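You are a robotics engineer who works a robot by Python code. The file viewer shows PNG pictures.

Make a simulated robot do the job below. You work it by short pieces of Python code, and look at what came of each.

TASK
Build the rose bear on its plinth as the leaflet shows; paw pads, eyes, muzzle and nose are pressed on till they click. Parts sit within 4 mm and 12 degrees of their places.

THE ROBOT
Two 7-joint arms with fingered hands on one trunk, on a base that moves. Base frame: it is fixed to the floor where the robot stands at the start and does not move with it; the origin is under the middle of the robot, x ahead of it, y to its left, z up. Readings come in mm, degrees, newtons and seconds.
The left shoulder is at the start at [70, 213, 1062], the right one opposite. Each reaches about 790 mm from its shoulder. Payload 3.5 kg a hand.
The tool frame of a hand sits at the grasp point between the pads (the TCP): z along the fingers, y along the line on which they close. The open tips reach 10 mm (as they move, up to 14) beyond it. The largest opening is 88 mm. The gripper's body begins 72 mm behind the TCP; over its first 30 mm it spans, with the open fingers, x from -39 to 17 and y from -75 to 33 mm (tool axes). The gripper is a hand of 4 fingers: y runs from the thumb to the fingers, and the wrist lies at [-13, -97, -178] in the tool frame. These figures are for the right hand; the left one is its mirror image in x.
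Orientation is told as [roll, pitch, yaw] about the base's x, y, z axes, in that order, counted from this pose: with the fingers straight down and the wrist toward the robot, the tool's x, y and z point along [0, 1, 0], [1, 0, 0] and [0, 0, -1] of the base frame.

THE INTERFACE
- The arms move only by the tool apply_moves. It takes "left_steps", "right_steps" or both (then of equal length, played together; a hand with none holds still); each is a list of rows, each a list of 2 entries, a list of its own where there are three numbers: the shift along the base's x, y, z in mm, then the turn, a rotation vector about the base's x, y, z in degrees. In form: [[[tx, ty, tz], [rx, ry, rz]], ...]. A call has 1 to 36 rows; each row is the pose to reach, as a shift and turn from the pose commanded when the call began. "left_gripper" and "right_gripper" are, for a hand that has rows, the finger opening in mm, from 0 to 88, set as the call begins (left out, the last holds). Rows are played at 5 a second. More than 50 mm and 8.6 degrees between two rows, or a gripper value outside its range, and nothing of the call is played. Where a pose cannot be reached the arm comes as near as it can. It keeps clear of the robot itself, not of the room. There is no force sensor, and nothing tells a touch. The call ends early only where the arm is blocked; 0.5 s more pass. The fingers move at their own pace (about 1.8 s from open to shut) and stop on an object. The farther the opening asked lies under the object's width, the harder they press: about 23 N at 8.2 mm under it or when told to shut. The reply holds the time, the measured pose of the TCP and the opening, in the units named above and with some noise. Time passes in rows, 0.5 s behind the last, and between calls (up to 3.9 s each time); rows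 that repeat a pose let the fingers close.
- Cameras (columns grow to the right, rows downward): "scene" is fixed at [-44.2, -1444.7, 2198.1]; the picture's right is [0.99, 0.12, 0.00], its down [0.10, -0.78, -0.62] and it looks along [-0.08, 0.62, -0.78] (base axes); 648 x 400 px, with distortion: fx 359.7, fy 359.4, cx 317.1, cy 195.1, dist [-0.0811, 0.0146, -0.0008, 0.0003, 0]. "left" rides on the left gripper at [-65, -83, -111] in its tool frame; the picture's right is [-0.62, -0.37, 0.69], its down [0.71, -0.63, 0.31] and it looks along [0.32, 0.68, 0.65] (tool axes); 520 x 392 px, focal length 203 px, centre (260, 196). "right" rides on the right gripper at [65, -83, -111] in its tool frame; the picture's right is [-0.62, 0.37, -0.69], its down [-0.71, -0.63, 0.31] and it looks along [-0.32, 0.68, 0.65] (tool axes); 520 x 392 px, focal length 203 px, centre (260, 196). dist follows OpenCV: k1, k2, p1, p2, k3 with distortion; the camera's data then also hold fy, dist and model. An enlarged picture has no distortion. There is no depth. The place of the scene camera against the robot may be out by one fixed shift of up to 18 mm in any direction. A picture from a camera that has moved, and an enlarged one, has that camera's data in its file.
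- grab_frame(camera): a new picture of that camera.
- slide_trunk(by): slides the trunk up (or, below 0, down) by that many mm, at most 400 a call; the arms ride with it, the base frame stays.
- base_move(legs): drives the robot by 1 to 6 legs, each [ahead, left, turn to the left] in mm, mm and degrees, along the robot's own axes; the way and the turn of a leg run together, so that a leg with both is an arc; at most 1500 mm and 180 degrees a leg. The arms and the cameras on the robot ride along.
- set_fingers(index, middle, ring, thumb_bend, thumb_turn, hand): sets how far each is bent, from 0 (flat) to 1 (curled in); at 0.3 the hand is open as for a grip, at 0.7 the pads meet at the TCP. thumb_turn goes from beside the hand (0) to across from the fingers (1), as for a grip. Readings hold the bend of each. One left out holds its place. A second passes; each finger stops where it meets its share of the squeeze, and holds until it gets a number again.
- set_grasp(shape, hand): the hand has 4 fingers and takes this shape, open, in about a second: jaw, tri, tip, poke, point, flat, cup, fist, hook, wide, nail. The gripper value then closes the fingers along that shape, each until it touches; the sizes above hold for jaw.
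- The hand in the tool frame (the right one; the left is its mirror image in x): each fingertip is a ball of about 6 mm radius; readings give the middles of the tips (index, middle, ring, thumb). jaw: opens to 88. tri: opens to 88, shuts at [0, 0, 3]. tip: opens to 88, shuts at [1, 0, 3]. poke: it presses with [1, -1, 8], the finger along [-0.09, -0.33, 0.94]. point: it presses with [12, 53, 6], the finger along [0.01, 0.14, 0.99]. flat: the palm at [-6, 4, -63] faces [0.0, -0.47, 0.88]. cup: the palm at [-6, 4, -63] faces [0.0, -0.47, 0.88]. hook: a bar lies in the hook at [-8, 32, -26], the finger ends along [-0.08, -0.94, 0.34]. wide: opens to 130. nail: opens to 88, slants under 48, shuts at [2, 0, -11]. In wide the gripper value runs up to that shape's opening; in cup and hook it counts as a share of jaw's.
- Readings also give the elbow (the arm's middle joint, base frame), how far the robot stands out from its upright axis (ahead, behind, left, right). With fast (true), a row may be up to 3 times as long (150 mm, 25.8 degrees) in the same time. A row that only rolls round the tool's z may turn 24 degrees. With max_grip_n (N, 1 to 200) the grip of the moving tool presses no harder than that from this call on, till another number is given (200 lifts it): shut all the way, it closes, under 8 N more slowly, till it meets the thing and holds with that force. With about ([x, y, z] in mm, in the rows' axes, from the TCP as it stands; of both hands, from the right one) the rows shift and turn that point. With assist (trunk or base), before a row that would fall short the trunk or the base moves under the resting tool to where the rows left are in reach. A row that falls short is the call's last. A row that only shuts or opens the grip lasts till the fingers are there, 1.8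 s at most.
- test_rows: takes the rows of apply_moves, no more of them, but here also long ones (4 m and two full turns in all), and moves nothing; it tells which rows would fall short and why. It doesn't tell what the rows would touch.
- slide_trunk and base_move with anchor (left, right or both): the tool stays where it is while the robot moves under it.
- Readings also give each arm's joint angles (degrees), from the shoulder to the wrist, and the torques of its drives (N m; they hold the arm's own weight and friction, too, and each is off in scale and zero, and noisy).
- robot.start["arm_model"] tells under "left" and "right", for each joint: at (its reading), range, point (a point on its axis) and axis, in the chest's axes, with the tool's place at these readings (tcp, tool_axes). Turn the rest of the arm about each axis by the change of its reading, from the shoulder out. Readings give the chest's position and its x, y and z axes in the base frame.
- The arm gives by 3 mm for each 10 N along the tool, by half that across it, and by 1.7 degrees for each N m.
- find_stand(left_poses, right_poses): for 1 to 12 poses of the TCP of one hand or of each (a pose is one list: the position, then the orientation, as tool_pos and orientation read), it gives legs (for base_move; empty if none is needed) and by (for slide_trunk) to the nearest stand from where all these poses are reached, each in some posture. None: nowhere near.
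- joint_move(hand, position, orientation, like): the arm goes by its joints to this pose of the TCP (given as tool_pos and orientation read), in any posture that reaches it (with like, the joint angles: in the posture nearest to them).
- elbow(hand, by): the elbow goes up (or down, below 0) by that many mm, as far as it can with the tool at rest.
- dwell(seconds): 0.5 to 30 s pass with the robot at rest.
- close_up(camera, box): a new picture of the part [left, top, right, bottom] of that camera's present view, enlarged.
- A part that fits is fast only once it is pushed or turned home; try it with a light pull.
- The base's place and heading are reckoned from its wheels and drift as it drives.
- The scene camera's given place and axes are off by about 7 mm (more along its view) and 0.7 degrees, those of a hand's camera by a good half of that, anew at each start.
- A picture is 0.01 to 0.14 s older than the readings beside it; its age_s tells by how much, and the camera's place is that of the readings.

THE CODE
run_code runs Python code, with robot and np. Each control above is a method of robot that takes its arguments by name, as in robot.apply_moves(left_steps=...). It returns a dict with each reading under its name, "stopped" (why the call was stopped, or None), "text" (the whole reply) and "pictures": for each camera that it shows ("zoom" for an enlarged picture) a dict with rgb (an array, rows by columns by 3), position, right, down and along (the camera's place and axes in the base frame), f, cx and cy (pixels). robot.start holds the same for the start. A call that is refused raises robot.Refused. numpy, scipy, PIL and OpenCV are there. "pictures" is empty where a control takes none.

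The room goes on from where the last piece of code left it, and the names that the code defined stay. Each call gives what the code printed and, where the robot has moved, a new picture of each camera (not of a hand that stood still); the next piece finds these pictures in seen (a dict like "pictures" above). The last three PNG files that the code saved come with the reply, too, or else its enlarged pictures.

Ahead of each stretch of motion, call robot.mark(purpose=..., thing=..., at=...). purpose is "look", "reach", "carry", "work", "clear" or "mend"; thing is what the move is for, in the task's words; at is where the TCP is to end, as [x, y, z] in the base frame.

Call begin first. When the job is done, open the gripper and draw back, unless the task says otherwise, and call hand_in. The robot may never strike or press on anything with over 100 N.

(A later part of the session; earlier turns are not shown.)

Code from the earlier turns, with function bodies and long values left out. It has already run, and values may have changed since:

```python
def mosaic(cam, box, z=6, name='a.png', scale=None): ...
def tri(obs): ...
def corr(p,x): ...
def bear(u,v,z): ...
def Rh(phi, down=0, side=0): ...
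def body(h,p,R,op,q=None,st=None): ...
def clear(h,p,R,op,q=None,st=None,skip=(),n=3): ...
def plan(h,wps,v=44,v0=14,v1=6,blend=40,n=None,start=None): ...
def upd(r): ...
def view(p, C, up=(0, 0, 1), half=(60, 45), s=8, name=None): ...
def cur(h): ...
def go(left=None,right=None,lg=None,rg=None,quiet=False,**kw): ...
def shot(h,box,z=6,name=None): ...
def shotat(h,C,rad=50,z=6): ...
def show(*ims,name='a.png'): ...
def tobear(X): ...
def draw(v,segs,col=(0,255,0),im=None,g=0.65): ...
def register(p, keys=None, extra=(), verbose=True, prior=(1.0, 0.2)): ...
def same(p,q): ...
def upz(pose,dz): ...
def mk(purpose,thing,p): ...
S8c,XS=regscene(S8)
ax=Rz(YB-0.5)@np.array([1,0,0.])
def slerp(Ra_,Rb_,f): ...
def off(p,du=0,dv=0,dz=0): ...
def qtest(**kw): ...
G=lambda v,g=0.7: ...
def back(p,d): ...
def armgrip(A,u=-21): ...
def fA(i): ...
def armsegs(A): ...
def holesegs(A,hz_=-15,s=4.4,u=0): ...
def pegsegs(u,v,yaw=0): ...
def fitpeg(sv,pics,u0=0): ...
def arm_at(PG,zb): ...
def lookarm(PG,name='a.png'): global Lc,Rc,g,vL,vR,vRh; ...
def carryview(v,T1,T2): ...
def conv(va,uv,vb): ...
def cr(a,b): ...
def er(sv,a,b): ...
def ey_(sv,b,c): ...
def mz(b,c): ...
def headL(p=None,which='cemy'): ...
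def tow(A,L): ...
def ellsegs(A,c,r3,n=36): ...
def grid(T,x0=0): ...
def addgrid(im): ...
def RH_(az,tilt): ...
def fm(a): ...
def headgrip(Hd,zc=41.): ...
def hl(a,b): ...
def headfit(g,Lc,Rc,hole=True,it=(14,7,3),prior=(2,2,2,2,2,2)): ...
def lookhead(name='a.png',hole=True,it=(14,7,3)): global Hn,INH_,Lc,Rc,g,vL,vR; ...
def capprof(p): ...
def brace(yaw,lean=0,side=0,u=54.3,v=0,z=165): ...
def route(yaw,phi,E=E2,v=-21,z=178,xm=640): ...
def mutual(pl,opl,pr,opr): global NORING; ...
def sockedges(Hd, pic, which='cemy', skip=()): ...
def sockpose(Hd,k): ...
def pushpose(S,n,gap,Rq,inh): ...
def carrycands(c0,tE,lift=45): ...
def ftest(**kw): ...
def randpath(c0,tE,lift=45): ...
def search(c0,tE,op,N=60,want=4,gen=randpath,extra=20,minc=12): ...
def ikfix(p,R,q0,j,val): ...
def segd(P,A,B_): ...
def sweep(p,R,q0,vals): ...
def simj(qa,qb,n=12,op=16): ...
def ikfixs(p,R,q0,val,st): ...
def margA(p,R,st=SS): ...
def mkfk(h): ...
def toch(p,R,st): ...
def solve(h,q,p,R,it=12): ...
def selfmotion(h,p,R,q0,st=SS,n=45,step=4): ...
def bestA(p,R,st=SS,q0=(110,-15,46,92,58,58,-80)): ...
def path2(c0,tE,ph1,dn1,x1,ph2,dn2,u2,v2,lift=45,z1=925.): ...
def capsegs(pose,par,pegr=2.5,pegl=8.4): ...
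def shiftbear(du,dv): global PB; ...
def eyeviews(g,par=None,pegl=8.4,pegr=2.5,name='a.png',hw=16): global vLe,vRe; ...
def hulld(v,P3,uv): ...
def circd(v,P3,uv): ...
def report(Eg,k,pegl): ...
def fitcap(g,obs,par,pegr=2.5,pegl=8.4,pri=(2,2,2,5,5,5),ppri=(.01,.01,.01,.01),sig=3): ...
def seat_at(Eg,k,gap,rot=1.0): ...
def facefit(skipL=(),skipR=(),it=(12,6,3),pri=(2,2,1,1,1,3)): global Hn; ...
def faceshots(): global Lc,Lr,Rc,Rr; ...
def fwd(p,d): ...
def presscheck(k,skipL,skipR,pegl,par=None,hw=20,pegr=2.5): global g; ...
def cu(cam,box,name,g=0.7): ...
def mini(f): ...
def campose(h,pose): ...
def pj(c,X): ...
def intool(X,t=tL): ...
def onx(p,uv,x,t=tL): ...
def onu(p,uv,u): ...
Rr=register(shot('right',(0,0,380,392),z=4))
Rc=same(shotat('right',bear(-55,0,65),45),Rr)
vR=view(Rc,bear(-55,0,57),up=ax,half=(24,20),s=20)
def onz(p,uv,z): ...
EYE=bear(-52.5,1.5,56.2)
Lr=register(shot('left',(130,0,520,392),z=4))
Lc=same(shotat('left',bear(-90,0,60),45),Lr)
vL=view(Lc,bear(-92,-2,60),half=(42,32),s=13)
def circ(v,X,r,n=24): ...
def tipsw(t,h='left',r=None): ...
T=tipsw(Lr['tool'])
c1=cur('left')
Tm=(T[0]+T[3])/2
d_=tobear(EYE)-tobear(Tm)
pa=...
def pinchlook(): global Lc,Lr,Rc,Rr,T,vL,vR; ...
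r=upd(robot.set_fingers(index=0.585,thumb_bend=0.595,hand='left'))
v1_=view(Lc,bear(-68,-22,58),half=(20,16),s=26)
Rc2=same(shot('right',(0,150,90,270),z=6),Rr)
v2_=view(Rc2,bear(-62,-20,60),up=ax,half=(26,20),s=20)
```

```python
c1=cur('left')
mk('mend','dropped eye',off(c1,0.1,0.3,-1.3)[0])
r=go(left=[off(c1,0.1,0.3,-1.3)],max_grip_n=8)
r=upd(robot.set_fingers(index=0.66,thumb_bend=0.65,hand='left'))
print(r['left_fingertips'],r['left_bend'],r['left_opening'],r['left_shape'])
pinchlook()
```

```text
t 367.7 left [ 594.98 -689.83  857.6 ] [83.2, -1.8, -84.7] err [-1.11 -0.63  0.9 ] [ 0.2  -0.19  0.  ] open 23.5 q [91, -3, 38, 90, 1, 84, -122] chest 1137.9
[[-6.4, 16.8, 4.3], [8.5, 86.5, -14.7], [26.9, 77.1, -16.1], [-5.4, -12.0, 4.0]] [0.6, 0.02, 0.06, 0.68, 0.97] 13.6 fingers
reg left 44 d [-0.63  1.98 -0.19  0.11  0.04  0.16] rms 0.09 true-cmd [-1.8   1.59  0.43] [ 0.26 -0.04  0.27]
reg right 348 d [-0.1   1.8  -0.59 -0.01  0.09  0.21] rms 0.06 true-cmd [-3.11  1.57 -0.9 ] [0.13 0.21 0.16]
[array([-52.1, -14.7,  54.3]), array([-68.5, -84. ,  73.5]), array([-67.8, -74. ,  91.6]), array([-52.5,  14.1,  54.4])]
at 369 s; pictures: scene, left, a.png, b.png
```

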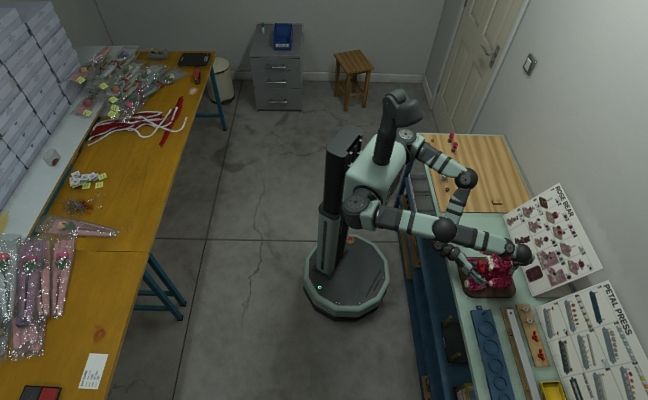

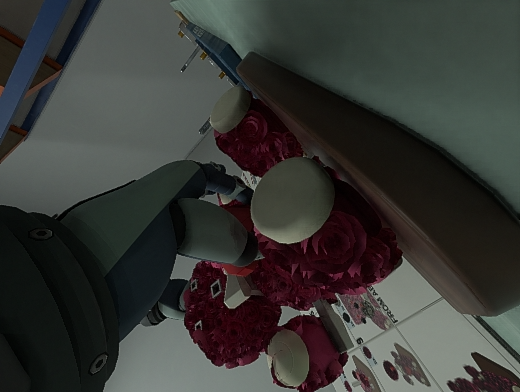

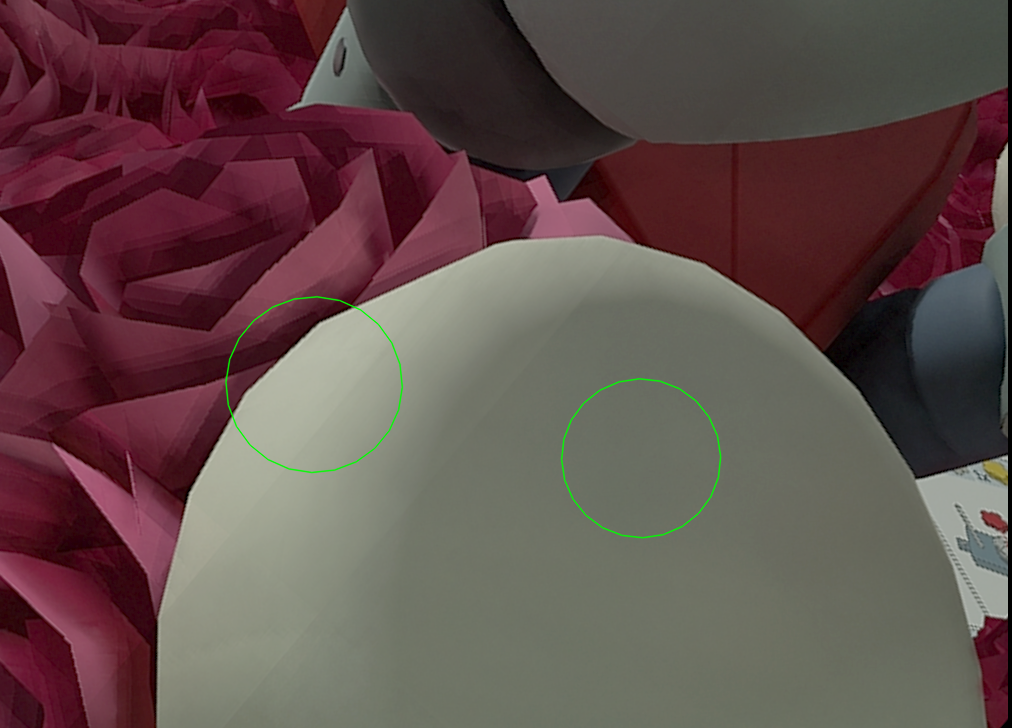

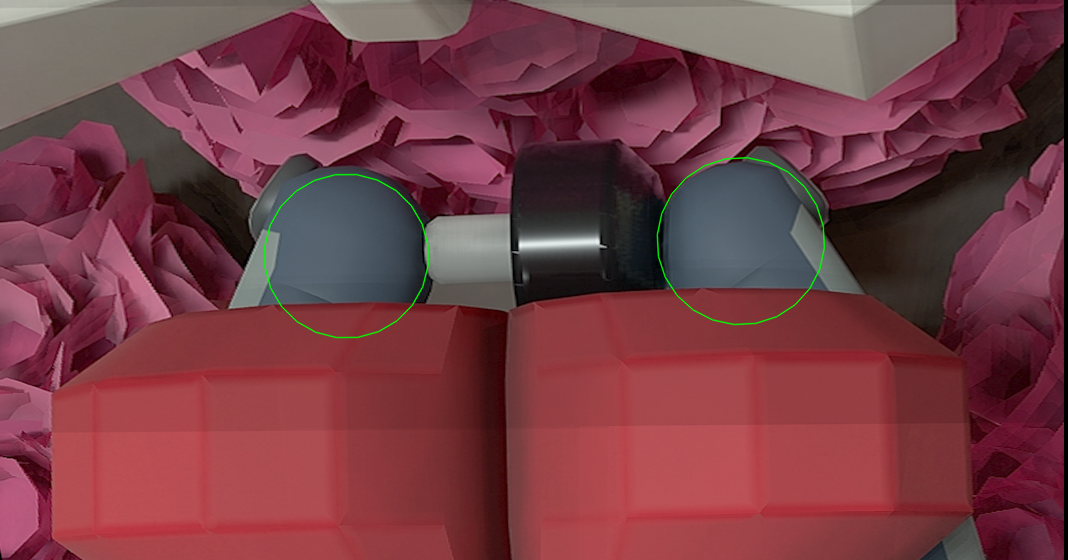

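```python
Ssc=corr(mosaic('scene',[445,245,515,295],z=6,name=None),XS)
vS=view(Ssc,bear(-90,-30,85),up=ax,half=(80,70),s=7)
tL=Lr['tool']
sg=[]
for x in T: sg+=circ(vS,x,6)
show(draw(vS,sg),name='a.png')
print(np.round(tobear(tL[0]),1))
vh=view(Lc,bear(-75,-10,75),half=(30,24),s=16); show(G(vh,0.45),name='b.png')
```

```text
[-55.7   2.3  60.6]
at 369 s; pictures: a.png, b.png
```

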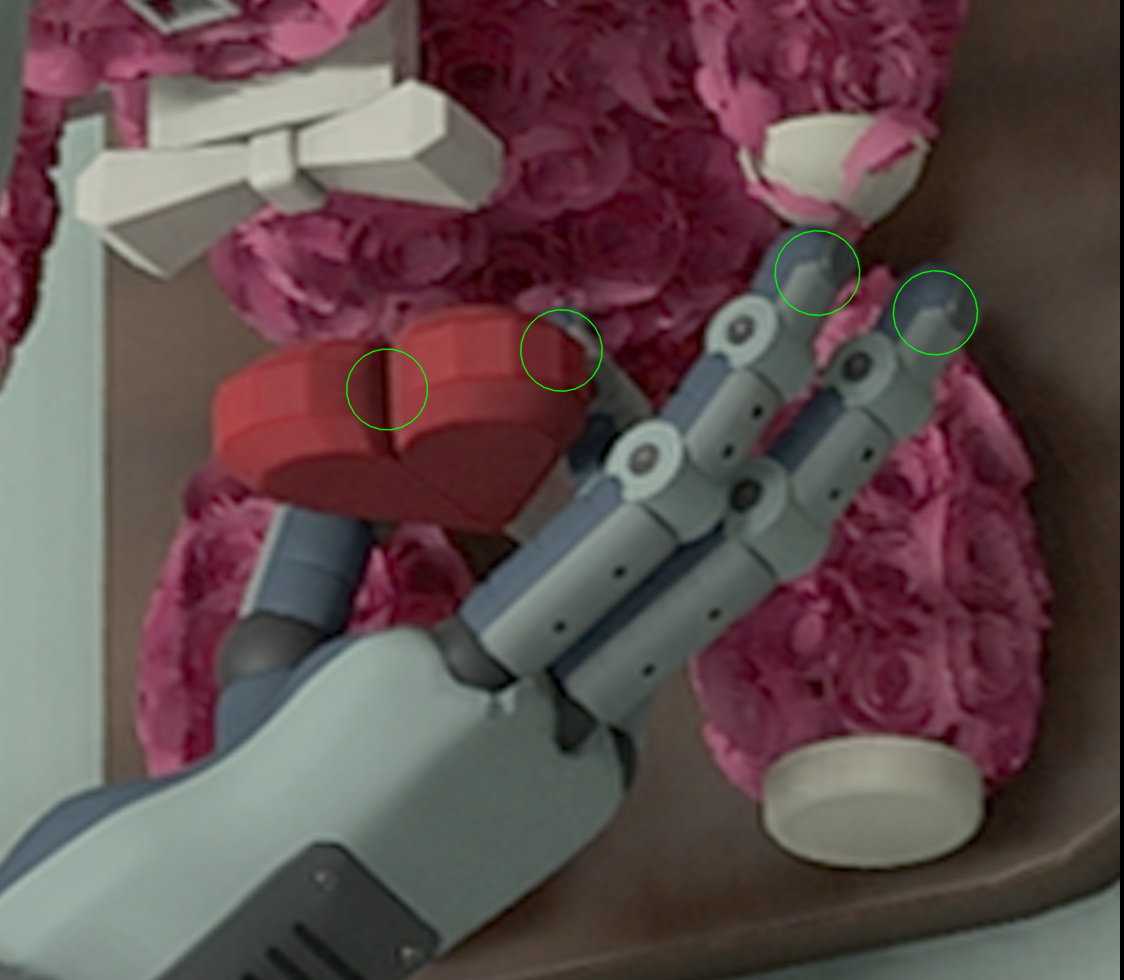

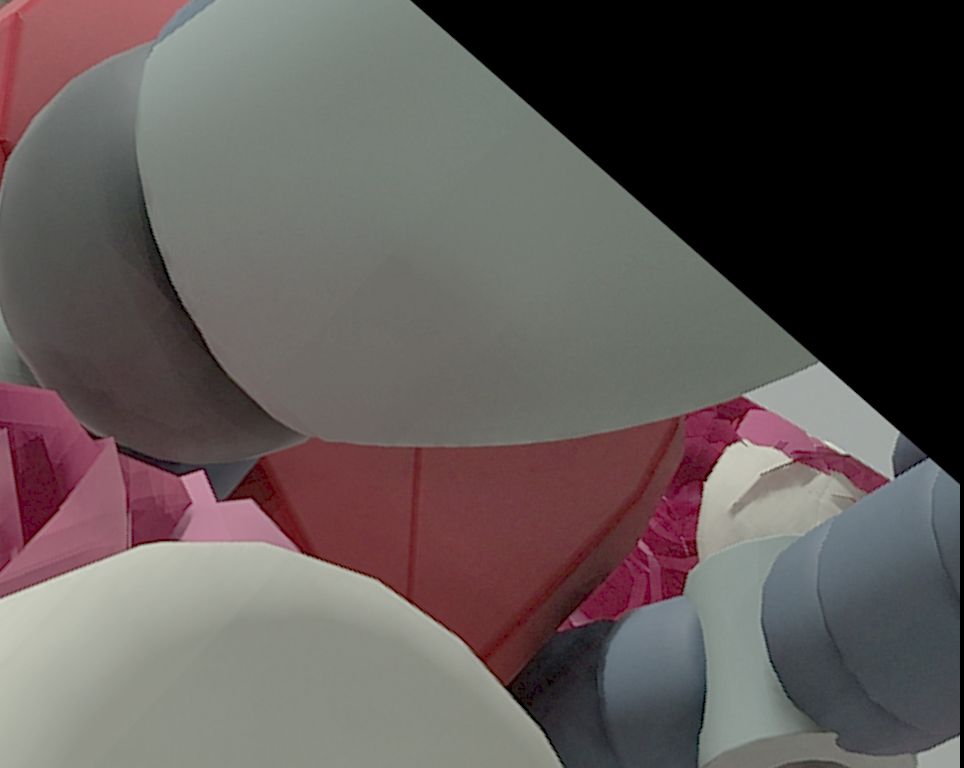

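```python
def toolpt(p,uv,x,t): return t[0]+t[1]@onx(p,uv,x,t)
J=[T[2]]
for uv,x in [((740,329),32.5),((646,461),31.5),((465,655),26)]:
    X=toolpt(vS,uv,x,tL)-tL[1][:,0]*(6.5 if x>30 else 2); J.append(X)
print([np.round(tobear(x),1) for x in J])
# heart: band corners from right cam (vR) and scene
for nm,a,b in [('R lobe back band corner',(963,364),None),('R lobe front band corner',(972,515),None),('L back',(52,392),None),('L front',(52,540),None)]:
    print(nm,np.round(onz(vR,a,85),1))
def segd(P,a,b):
    t=np.clip(((P-a)@(b-a))/((b-a)@(b-a)),0,1); return np.linalg.norm(P-(a+np.outer(t,b-a)),axis=1)
def rthumb(pose,op):
    g=op/2+6
    L=np.array([[0,-g,2.5,6.3],[0,-(g+(40-g)*0.25+4),-16,7.5],[0,-(18+g*0.5),-31,8.5],[0,-(20+g*0.35),-49,12],[-2,-28,-72,18]])
    L=np.vstack([L,(L[1:]+L[:-1])/2])
    return L[:,:3]@pose[1].T+pose[0],L[:,3]
for lean in (22,26,30,35):
  for op,dv in ((66,1.0),(57,0)):
    Rg=Rh(-90,90-lean); HG=(bear(-69.8,-0.8+dv,81.5)-Rg@np.array([0,0,3]),Rg)
    P,rr=rthumb(HG,op)
    d=min((segd(P,J[i],J[i+1])-rr-7.5).min() for i in range(3))
    ringp=[tobear(HG[0]+Rg@np.array(x)) for x in [(-22,14,-28),(-22,-5,-36.5),(-8,-3,-33)]]
    print(lean,op,'thumb-ring',round(d,1),'own ring u,z',[np.round(x[[0,2]]) for x in ringp])
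```

```text
[array([-67.8, -74. ,  91.6]), array([-78.2, -65.2,  91.7]), array([-96. , -50.7,  92.4]), array([-117.8,  -20.1,   93.1])]
R lobe back band corner [-65.  -30.3  85. ]
R lobe front band corner [-74.1 -30.7  85. ]
L back [-65.7  26.4  85. ]
L front [-75.   26.1  85. ]
22 66 thumb-ring 4.3 own ring u,z [array([-61., 118.]), array([-64., 126.]), array([-76., 118.])]
22 57 thumb-ring 6.0 own ring u,z [array([-61., 118.]), array([-64., 126.]), array([-76., 118.])]
26 66 thumb-ring 3.4 own ring u,z [array([-64., 119.]), array([-67., 127.]), array([-78., 117.])]
26 57 thumb-ring 5.1 own ring u,z [array([-64., 119.]), array([-67., 127.]), array([-78., 117.])]
30 66 thumb-ring 2.5 own ring u,z [array([-66., 119.]), array([-70., 127.]), array([-81., 117.])]
30 57 thumb-ring 4.2 own ring u,z [array([-66., 119.]), array([-70., 127.]), array([-81., 117.])]
35 66 thumb-ring 1.4 own ring u,z [array([-70., 120.]), array([-74., 126.]), array([-84., 116.])]
35 57 thumb-ring 3.1 own ring u,z [array([-70., 120.]), array([-74., 126.]), array([-84., 116.])]
at 369 s; pictures: none, as the robot has not moved
```

```python
Rg=Rh(-90,63); HG=(bear(-69.9,-2.0+1.0,81.5)-Rg@np.array([0,0,3]),Rg)
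r1=cur('right')
pre=back(HG,55)
way=[off(r1,0,-28,55),(bear(-55,-62,205),slerp(r1[1],Rg,0.65)),pre]
pr_=plan('right',way,v=30,v0=8,v1=5)
NORING=False
print(len(pr_),qtest(right=pr_+[back(HG,25),HG,upz(HG,35),upz(HG,70)]))
for p_ in pr_: print(np.round(tobear(p_[0])),clear('right',p_[0],p_[1],88,n=2),mutual(cur('left'),18,p_,88))
NORING=True
```

```text
15 (True, 'test: every row is in reach')
[ 40. -45. 176.] [(14.2, 'earsR', 20), (18.8, 'head', 18)] (106.9, 13, 18)
[ 40. -53. 192.] [(27.3, 'head', 0), (30.4, 'earsR', 20)] (122.3, 13, 18)
[ 38. -64. 213.] [(36.8, 'head', 0), (47.8, 'earsR', 18)] (143.2, 13, 18)
[ 29. -69. 221.] [(34.5, 'head', 0), (54.5, 'earsR', 0)] (149.8, 13, 18)
[ 15. -68. 219.] [(20.9, 'head', 0), (38.3, 'earsR', 0)] (145.3, 13, 18)
[  0. -67. 216.] [(8.4, 'head', 0), (23.1, 'earsR', 0)] (137.7, 12, 0)
[-14. -65. 213.] [(-0.5, 'head', 0), (14.0, 'earsR', 0)] (126.8, 12, 0)
[-29. -64. 210.] [(-3.9, 'head', 0), (13.5, 'earsR', 6)] (117.4, 12, 0)
[-43. -62. 206.] [(-1.6, 'head', 0), (14.4, 'earsR', 12)] (109.2, 12, 0)
[-56. -55. 197.] [(-4.6, 'head', 12), (20.1, 'earsR', 12)] (97.4, 13, 0)
[-69. -42. 181.] [(-8.2, 'head', 12), (37.6, 'earsL', 12)] (84.1, 13, 0)
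[-80. -25. 161.] [(2.1, 'head', 12), (33.4, 'bow', 0)] (68.3, 14, 18)
[-90. -11. 145.] [(20.3, 'head', 12), (25.0, 'bow', 12)] (47.4, 14, 18)
[-94.  -4. 137.] [(24.1, 'bow', 12), (30.7, 'head', 12)] (37.3, 15, 18)
[-96.  -1. 133.] [(25.3, 'bow', 12), (35.2, 'head', 12)] (32.9, 15, 18)
at 369 s; pictures: scene
```

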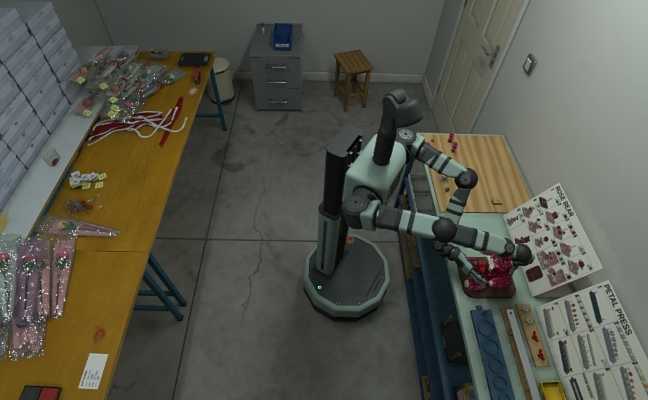

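```python
way=[off(r1,0,-25,62),(bear(-92,-55,238),slerp(r1[1],Rg,0.7)),pre]
pr_=plan('right',way,v=32,v0=8,v1=5)
NORING=False
ok=qtest(right=pr_+[back(HG,25),HG,upz(HG,35),upz(HG,70)]); print(len(pr_),ok)
cl=[(clear('right',p_[0],p_[1],88,n=1)[0],clear('right',p_[0],p_[1],66,n=1)[0][0]) for p_ in pr_]; print(cl)
NORING=True
```

```text
16 (True, 'test: every row is in reach')
[((13.6, 'earsR', 20), 11.4), ((26.9, 'head', 0), 20.7), ((38.0, 'head', 0), 33.6), ((38.8, 'head', 0), 36.1), ((28.4, 'head', 0), 27.4), ((20.2, 'head', 0), 21.2), ((18.7, 'head', 0), 21.3), ((24.2, 'head', 0), 27.6), ((34.1, 'head', 6), 37.7), ((38.0, 'head', 12), 41.1), ((33.0, 'head', 12), 35.1), ((22.8, 'head', 12), 23.1), ((20.6, 'head', 12), 18.6), ((27.2, 'head', 12), 23.4), ((26.1, 'bow', 12), 22.1), ((25.3, 'bow', 12), 20.2)]
at 369 s; pictures: scene
```

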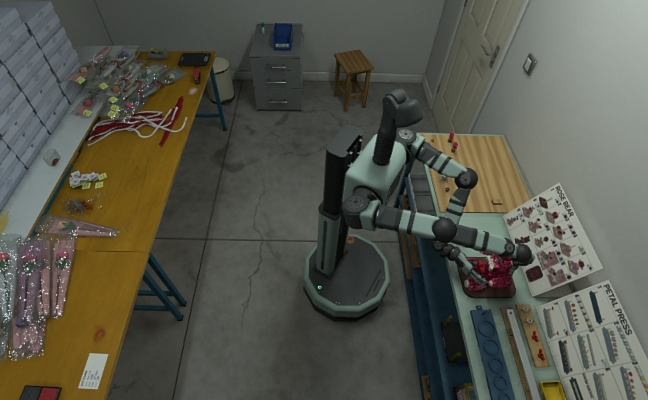

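```python
mk('mend','heart',pre[0])
r=go(right=pr_)
print('left',r['left_tool_pos'],r['left_opening'],r['left_fingertips'])
r=upd(robot.set_grasp(shape='tip',hand='right'))
print(r['right_fingertips'],r['right_opening'])
print('left',r['left_tool_pos'],r['left_opening'],r['left_fingertips'])
Rr=register(shot('right',(130,0,520,392),z=4))
Rc=same(shotat('right',bear(-70,0,75),60),Rr)
vR=view(Rc,bear(-70,0,75),half=(55,45),s=10); show(G(vR,0.55),name='a.png')
print(tobear(Rr['position']))
z2=cu('scene',[445,245,515,295],'z2.png',0.55)
```

```text
t 373.4 right [ 550.71 -695.03  928.6 ] [-26.7, -0.4, 95.1] err [-3.54 -0.41 -1.06] [0.37 0.34 0.04] open 87.0 q [121, 12, 23, 85, -23, -35, -113] chest 1139.6
left [594.1, -689.9, 857.6] 13.5 [[-5.2, 16.3, 4.3], [8.6, 87.0, -14.4], [26.6, 80.5, -18.6], [-4.5, -13.1, 3.6]]
[[0.4, 49.7, 1.5], [-8.6, -3.0, -36.8], [-20.8, -5.6, -42.8], [-0.3, -50.1, 0.9]] 87.8
left [594.1, -689.9, 857.6] 13.5 [[-5.2, 16.3, 4.3], [8.6, 87.0, -14.4], [26.6, 80.5, -18.6], [-4.5, -13.1, 3.6]]
reg right 28 d [-0.46  1.83 -0.21  0.13 -0.01  0.2 ] rms 0.08 true-cmd [-3.09  1.62 -0.48] [0.48 0.26 0.25]
[-207.55  -88.78  201.05]
at 374 s; pictures: scene, right, a.png, z2.png
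```

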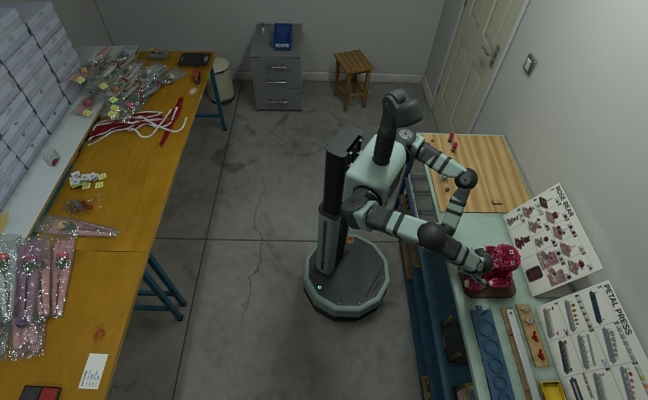

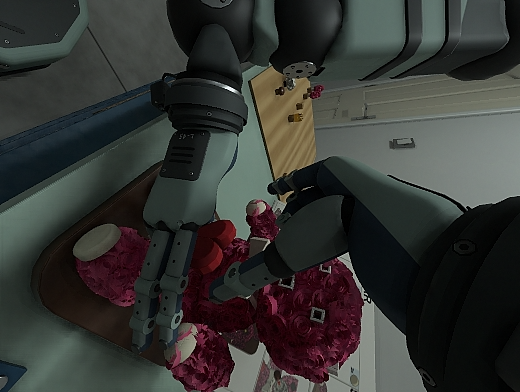

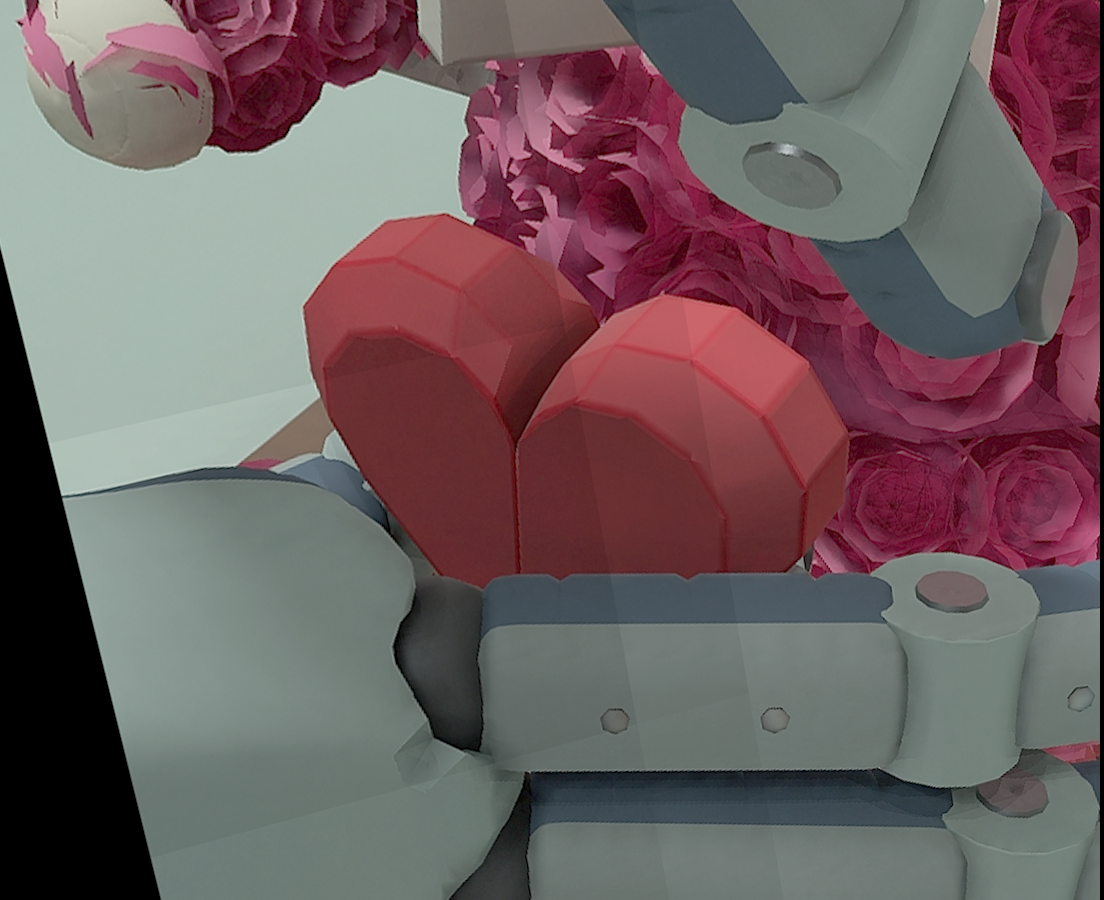

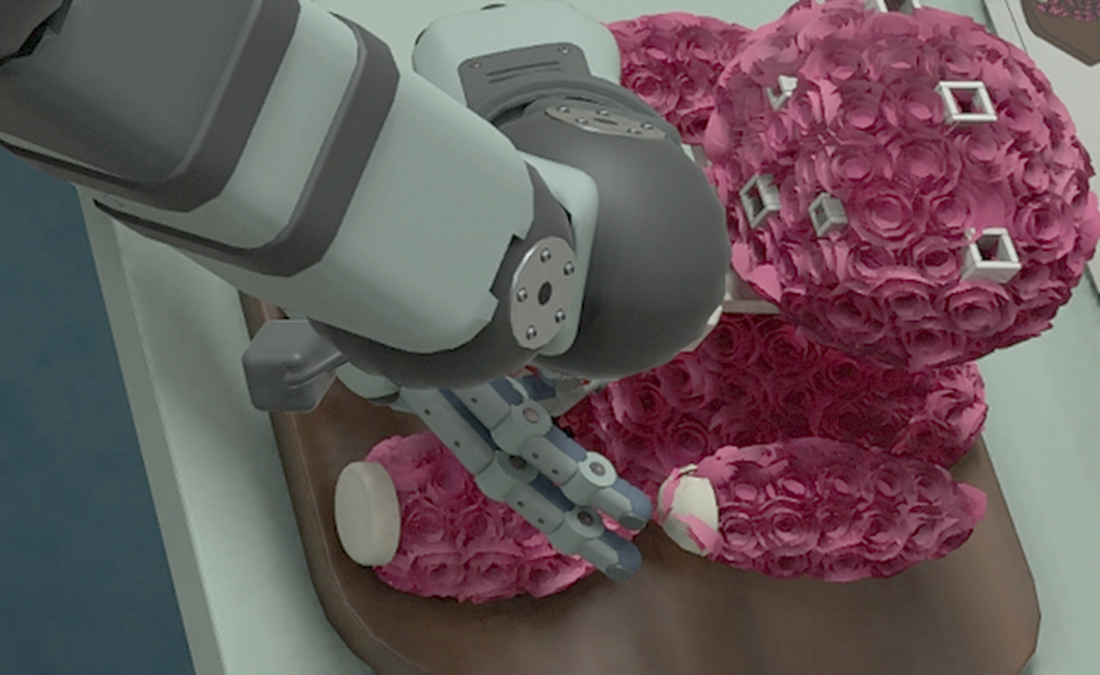

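```python
for nm,uv,u in [('R top front',(805,490),-74.1),('R bot front',(803,553),-74.1),('R top back',(848,437),-65),('L top front',(303,310),-75),('L bot front',(310,368),-75),('cleft',(517,445),-78.6)]:
    print(nm,np.round(onu(vR,uv,u),1))
eR=Rr['tool'][0]-cur('right')[0]; print('true-cmd',eR)
```

```text
R top front [-74.1 -29.8  85.6]
R bot front [-74.1 -30.2  78.4]
R top back [-65.  -29.5  85.6]
L top front [-75.   26.4  85. ]
L bot front [-75.   26.2  78. ]
cleft [-78.6  -1.8  81.9]
true-cmd [-3.09  1.62 -0.48]
at 374 s; pictures: none, as the robot has not moved
```

```python
HT=bear(-69.9,-1.85,81.8)
HGc=(HT-Rg@np.array([0,0,3])-eR,Rg)
a_=off(back(HGc,9),0,1.2,0)
pr_=plan('right',[a_],v=14,v0=5,v1=4)
print(len(pr_),qtest(right=pr_))
mk('mend','heart',HGc[0])
r=go(right=pr_,rg=66,max_grip_n=12)
print(r['right_fingertips'],'left',r['left_opening'])
def heartlook(C=None,half=(55,45),s=10):
    global Rr,Rc,vR,TR
    C=bear(-70,0,85) if C is None else C
    Rr=register(shot('right',(130,0,520,392),z=4))
    Rc=same(shotat('right',C,60),Rr)
    vR=view(Rc,C,half=half,s=s)
    TR=tipsw(Rr['tool'],'right'); print([np.round(tobear(x),1) for x in TR])
    show(draw(vR,circ(vR,TR[0],6)+circ(vR,TR[3],6)),name='a.png')
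heartlook()
```

```text
5 (True, 'test: every row is in reach')
t 375.8 right [ 575.5  -693.92  889.1 ] [-26.7, -0.4, 95.1] err [-2.6   0.03 -0.36] [0.37 0.34 0.04] open 65.1 q [112, 9, 24, 74, -24, -36, -114] chest 1139.6
[[0.0, 38.3, 3.3], [-6.8, -3.5, -40.0], [-20.6, -5.1, -46.6], [0.9, -38.7, 3.1]] left 13.5
reg right 15 d [-0.82  1.85  0.01  0.1   0.02  0.23] rms 0.05 true-cmd [-2.76  1.54  0.09] [0.45 0.34 0.27]
[array([-73.7,  37.6,  90.4]), array([-86.9,  -4.6, 131.8]), array([-77.5,  -6.3, 143.9]), array([-74.3, -39.4,  89.6])]
at 376 s; pictures: scene, right, a.png
```

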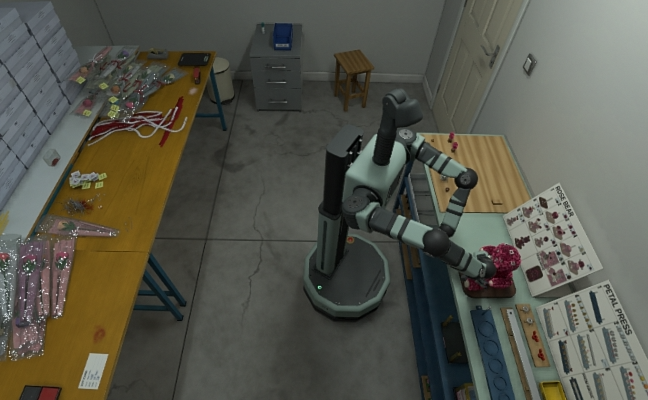

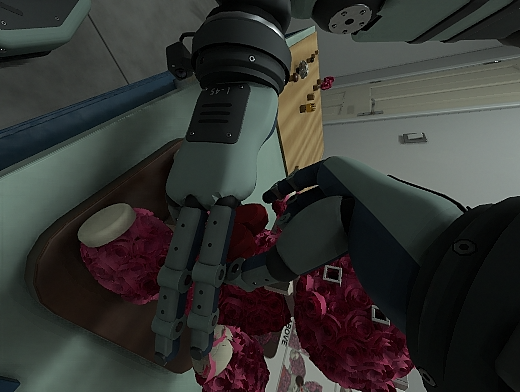

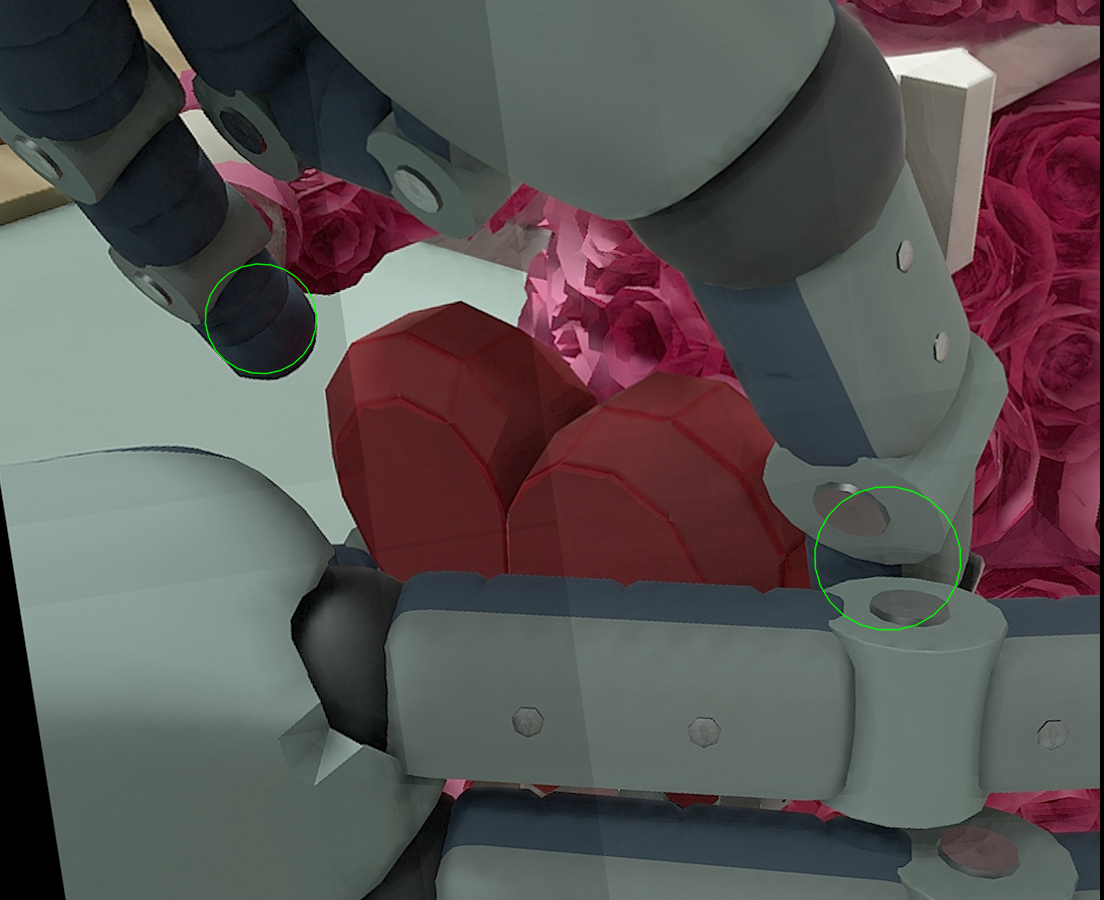

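```python
r1=cur('right')
d_=tobear(HT)-tobear((TR[0]+TR[3])/2); print(d_)
g_=off(r1,*d_)
mk('mend','heart',g_[0])
r=go(right=[off(r1,d_[0]*0.5,0,d_[2]*0.35),off(r1,d_[0]*0.9,d_[1]*0.3,d_[2]*0.8),g_],rg=61)
r=go(right=[g_],rg=0,max_grip_n=12)
print(r['right_fingertips'],'left',r['left_opening'],r['left_fingertips'])
HEARTGRIP=cur('right')
heartlook()
R_h0=Rr; Rc_h0=Rc
Lr=register(shot('left',(130,0,520,392),z=4)); Lc=same(shotat('left',bear(-70,0,70),45),Lr); Lc_h0=Lc
vh=view(Lc,bear(-75,-5,70),half=(34,28),s=15); show(G(vh,0.45),name='b.png')
```

```text
[ 4.09 -0.92 -8.2 ]
t 376.8 right [ 578.71 -694.8   880.7 ] [-26.7, -0.4, 95.1] err [-3.55 -0.31 -0.55] [0.37 0.34 0.04] open 61.9 q [110, 9, 24, 72, -24, -36, -114] chest 1139.6
t 378.1 right [ 578.51 -694.6   880.8 ] [-26.7, -0.4, 95.1] err [-3.75 -0.11 -0.45] [0.37 0.34 0.04] open 53.0 q [110, 9, 24, 72, -24, -36, -114] chest 1139.6
[[1.1, 30.8, 4.4], [-6.6, -3.3, -44.0], [-21.4, -6.1, -50.0], [0.2, -32.9, 2.8]] left 13.6 [[-5.2, 16.3, 4.3], [8.6, 87.0, -14.4], [26.6, 80.5, -18.6], [-5.1, -12.1, 2.7]]
reg right 28 d [-0.59  0.99  0.35  0.1   0.02  0.36] rms 0.13 true-cmd [-3.24  0.55  0.55] [0.49 0.29 0.46]
[array([-70.8,  28.2,  81.2]), array([-85.4,  -6.4, 127.5]), array([-74.9,  -9.2, 139.5]), array([-70.2, -35.5,  82.4])]
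reg left 44 d [-0.62  1.88 -0.17  0.17  0.08  0.21] rms 0.08 true-cmd [-1.71  1.32  0.41] [ 0.28 -0.05  0.28]
at 378 s; pictures: scene, right, a.png, b.png
```

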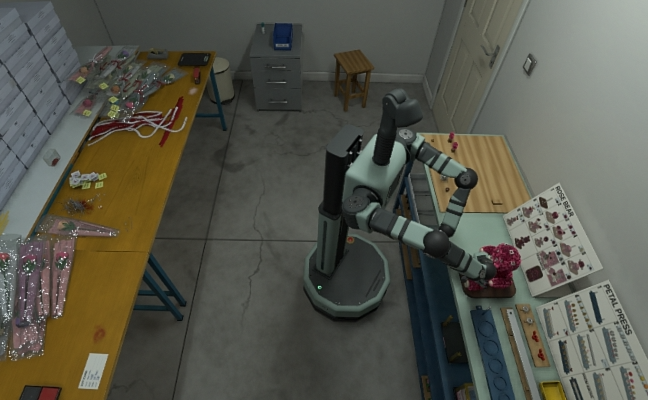

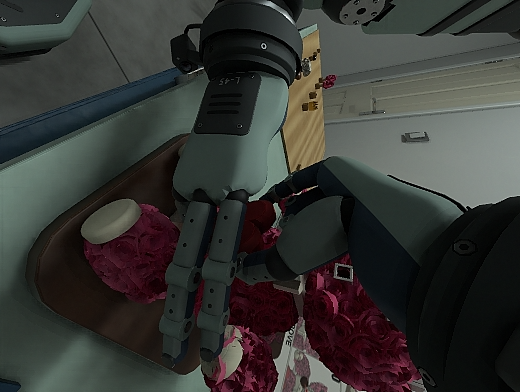

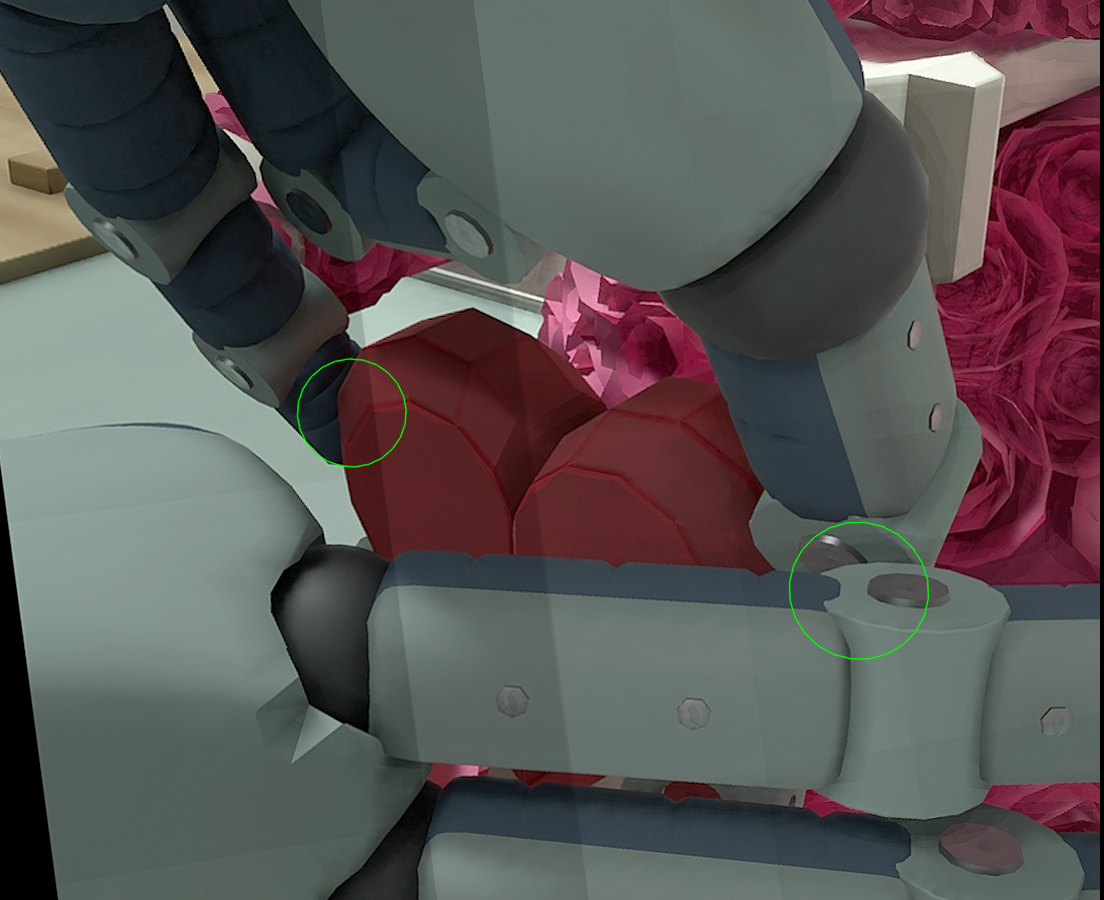

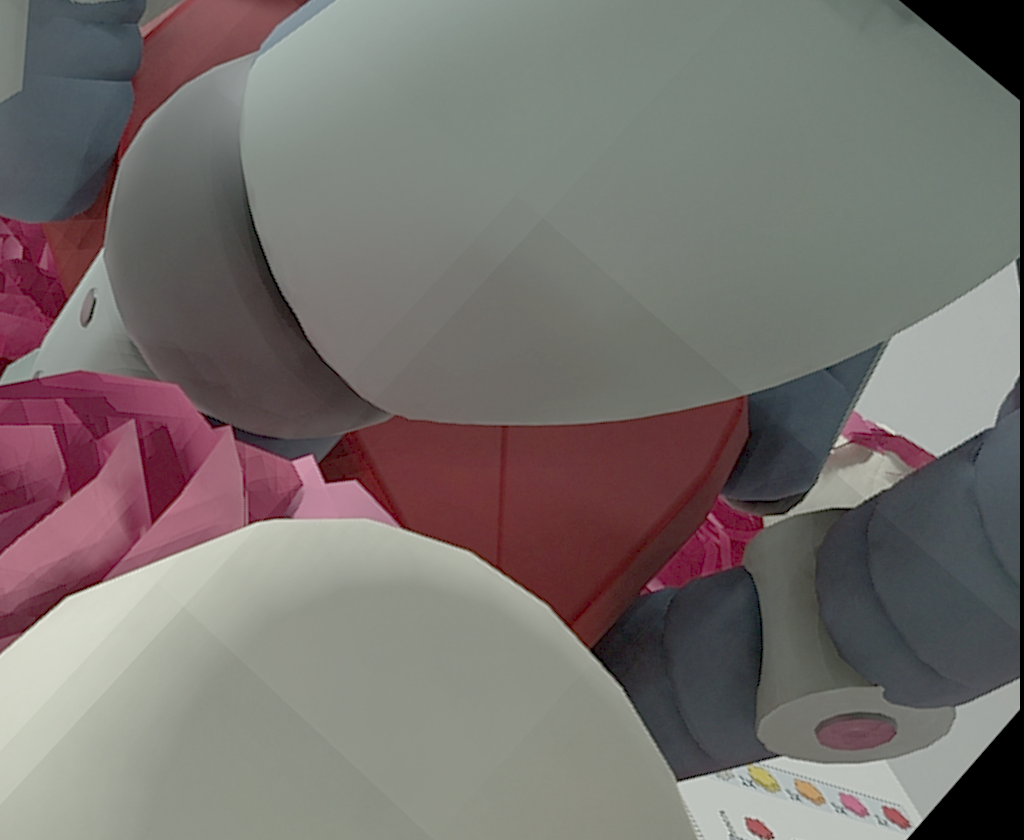

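```python
r1=cur('right')
zs_=[1.5,4,7.5,12,18,25,34,44,54,62,66.5,68]
pr_=[off(r1,-0.04*z,0,z) for z in zs_]
print(qtest(right=pr_))
mk('mend','heart',pr_[-1][0])
r=go(right=pr_)
print(r['right_fingertips'],'left',r['left_opening'],r['left_fingertips'])
heartlook(bear(-62,0,85),(60,50),9)
Lr=register(shot('left',(130,0,520,392),z=4)); Lc=same(shotat('left',bear(-70,0,90),70),Lr)
vh=view(Lc,bear(-70,0,90),half=(55,50),s=9); show(G(vh,0.45),name='b.png')
```

```text
(True, 'test: every row is in reach')
t 380.9 right [ 577.4  -693.91  949.1 ] [-26.7, -0.4, 95.1] err [-2.15  0.83 -0.15] [0.37 0.34 0.04] open 51.0 q [119, 11, 27, 77, -21, -40, -111] chest 1139.3
[[0.1, 31.8, 2.9], [-6.7, -2.3, -49.4], [-21.3, -3.8, -55.3], [0.2, -32.9, 2.8]] left 13.6 [[-5.2, 16.3, 4.3], [8.6, 87.0, -14.4], [26.6, 80.5, -18.6], [-5.1, -12.1, 2.7]]
reg right 100 d [-0.48  1.6  -0.12  0.06 -0.01  0.17] rms 0.06 true-cmd [-2.33  1.76  0.28] [0.45 0.27 0.24]
[array([-72.1,  30.3, 150.7]), array([-89.5,  -4.3, 200.2]), array([-79.1,  -5.8, 212. ]), array([-72. , -34.4, 150.2])]
reg left 44 d [-0.52  1.95 -0.21  0.16  0.09  0.2 ] rms 0.09 true-cmd [-1.62  1.35  0.36] [ 0.28 -0.04  0.26]
at 381 s; pictures: scene, right, a.png, b.png
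```

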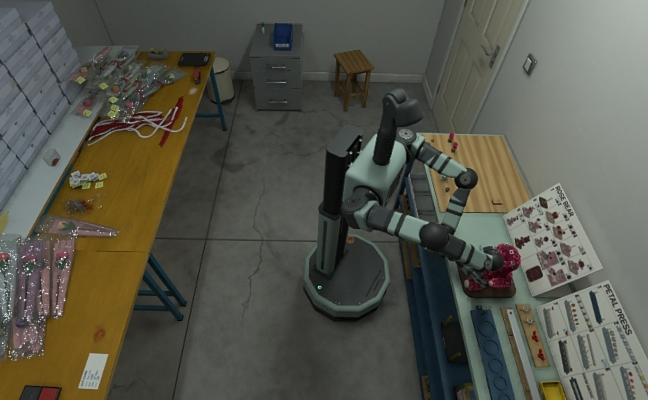

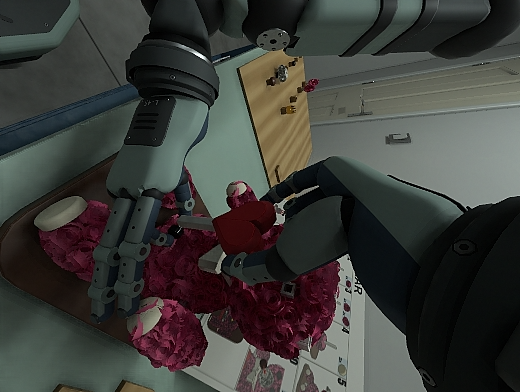

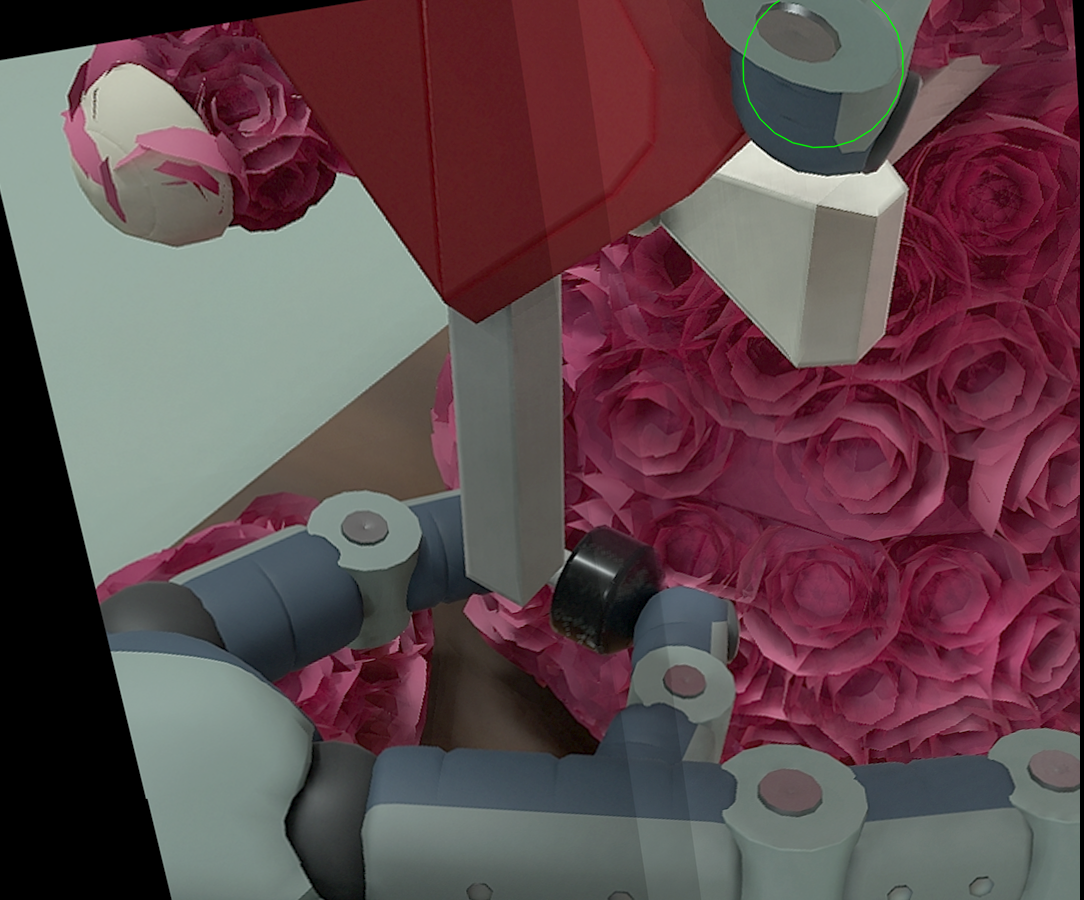

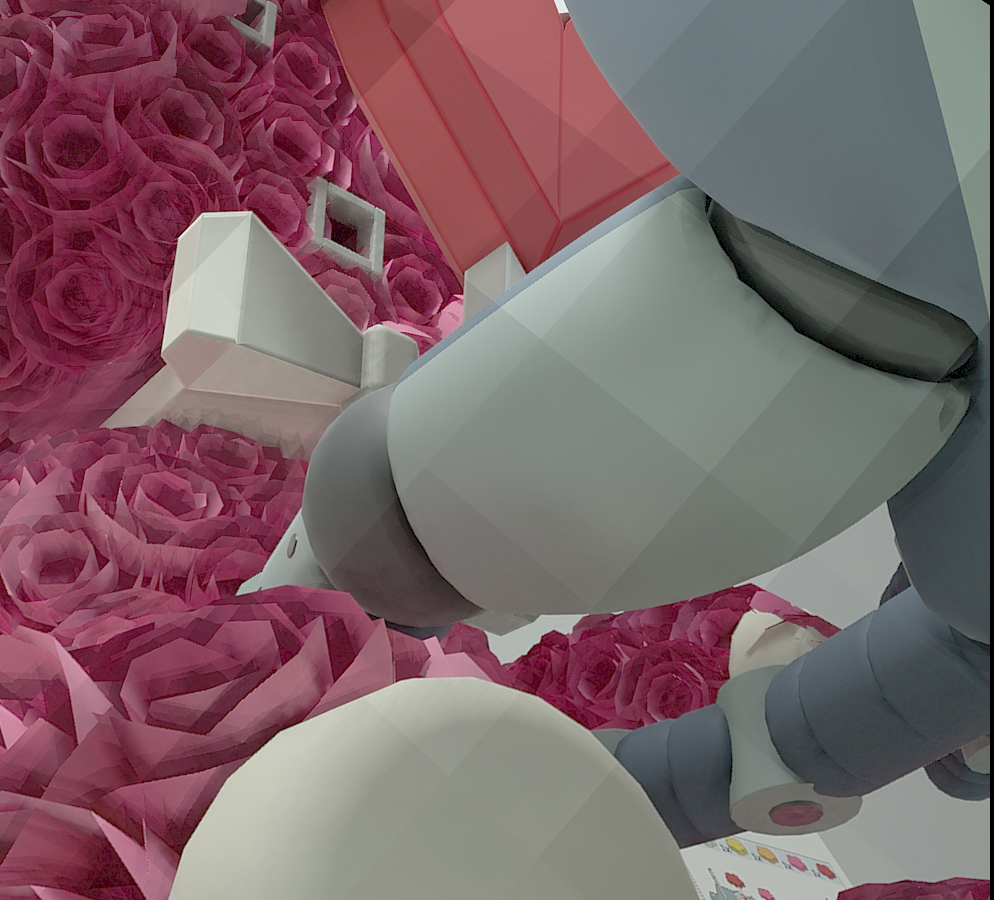

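```python
for nm,uv,u in [('stem end front-right',(520,603),-72.5),('front-left',(467,577),-72.5),('back-right',(565,566),-64.5),('heart tip',(477,323),-75.5),('eye top',(610,527),-52.5)]:
    print(nm,np.round(onu(vR,uv,u),1))
print(np.round(onu(vh,(502,636),-64.5),1))
X,res=tri([(vR,(565,566)),(vh,(502,636))]); print(tobear(X),res)
X,res=tri([(vR,(477,323)),(vh,(548,258))]); print(tobear(X),res)
X,res=tri([(vR,(445,298)),(vh,(559,222))]); print(tobear(X),res)
```

```text
stem end front-right [-72.5  -5.2  72.5]
front-left [-72.5   2.4  71.9]
back-right [-64.5  -5.5  72. ]
heart tip [-75.5  -2.7 112.7]
eye top [-52.5  -3.3  67.5]
[-64.5  -5.4  71. ]
[-64.17  -5.4   71.31] [0.3 0.3]
[-76.58  -3.16 114.14] [0.6 0.6]
[-79.38  -2.13 117.81] [0. 0.]
at 381 s; pictures: none, as the robot has not moved
```

```python
c1=cur('left'); r1=cur('right')
LO=(bear(-150,42,112),Rh(85,26))
pl=plan('left',[off(c1,-48,0,1.5),LO],v=30,v0=5,v1=8,blend=20)
print(len(pl),[np.round(tobear(p_[0])) for p_ in pl[:6]])
# heart: stem end from 71.3 down to 25
k0=next(i for i,p_ in enumerate(pl) if tobear(p_[0])[0]<-100)
tgt=off(r1,2.3,1.0,-46)
down=plan('right',[tgt],v=14,v0=5,v1=4)
pr_=[r1]*(k0+1)+down
n=max(len(pl),len(pr_)); pl2=pl+[pl[-1]]*(n-len(pl)); pr2=pr_+[pr_[-1]]*(n-len(pr_))
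print(k0,n,qtest(left=pl2,right=pr2))
def flat(pose): return np.array([pose[0]+pose[1]@np.array(x) for x in [(8.6,87,-14.4),(26.6,80.5,-18.6),(26,70,-27),(25,53,-45)]])
for a,b in zip(pl2,pr2):
    nr=NORING; P,rr=body('right',b[0],b[1],52)[:2]
    print(np.round(tobear(a[0])),mutual(a,18,b,52),round(float((np.linalg.norm(flat(a)[:,None]-np.array(P)[None],axis=2)-np.array(rr)[None]-8).min()),1))
print(tobear(campose('left',LO)['position']))
```

```text
8 [array([-59.,   1.,  60.]), array([-74.,   1.,  61.]), array([-100.,    3.,   64.]), array([-115.,   12.,   76.]), array([-128.,   23.,   89.]), array([-140.,   33.,  102.])]
3 9 (True, 'test: every row is in reach')
[-59.   1.  60.] (51.3, 12, 18) 52.7
[-74.   1.  61.] (55.9, 12, 18) 57.5
[-100.    3.   64.] (68.0, 12, 18) 66.9
[-115.   12.   76.] (66.7, 6, 0) 62.5
[-128.   23.   89.] (56.6, 6, 0) 54.6
[-140.   33.  102.] (50.8, 6, 1) 46.8
[-147.   39.  108.] (45.8, 6, 2) 37.9
[-150.   42.  112.] (41.9, 6, 3) 32.3
[-150.   42.  112.] (39.9, 6, 3) 30.9
[-281.32  119.02   95.96]
at 381 s; pictures: scene
```

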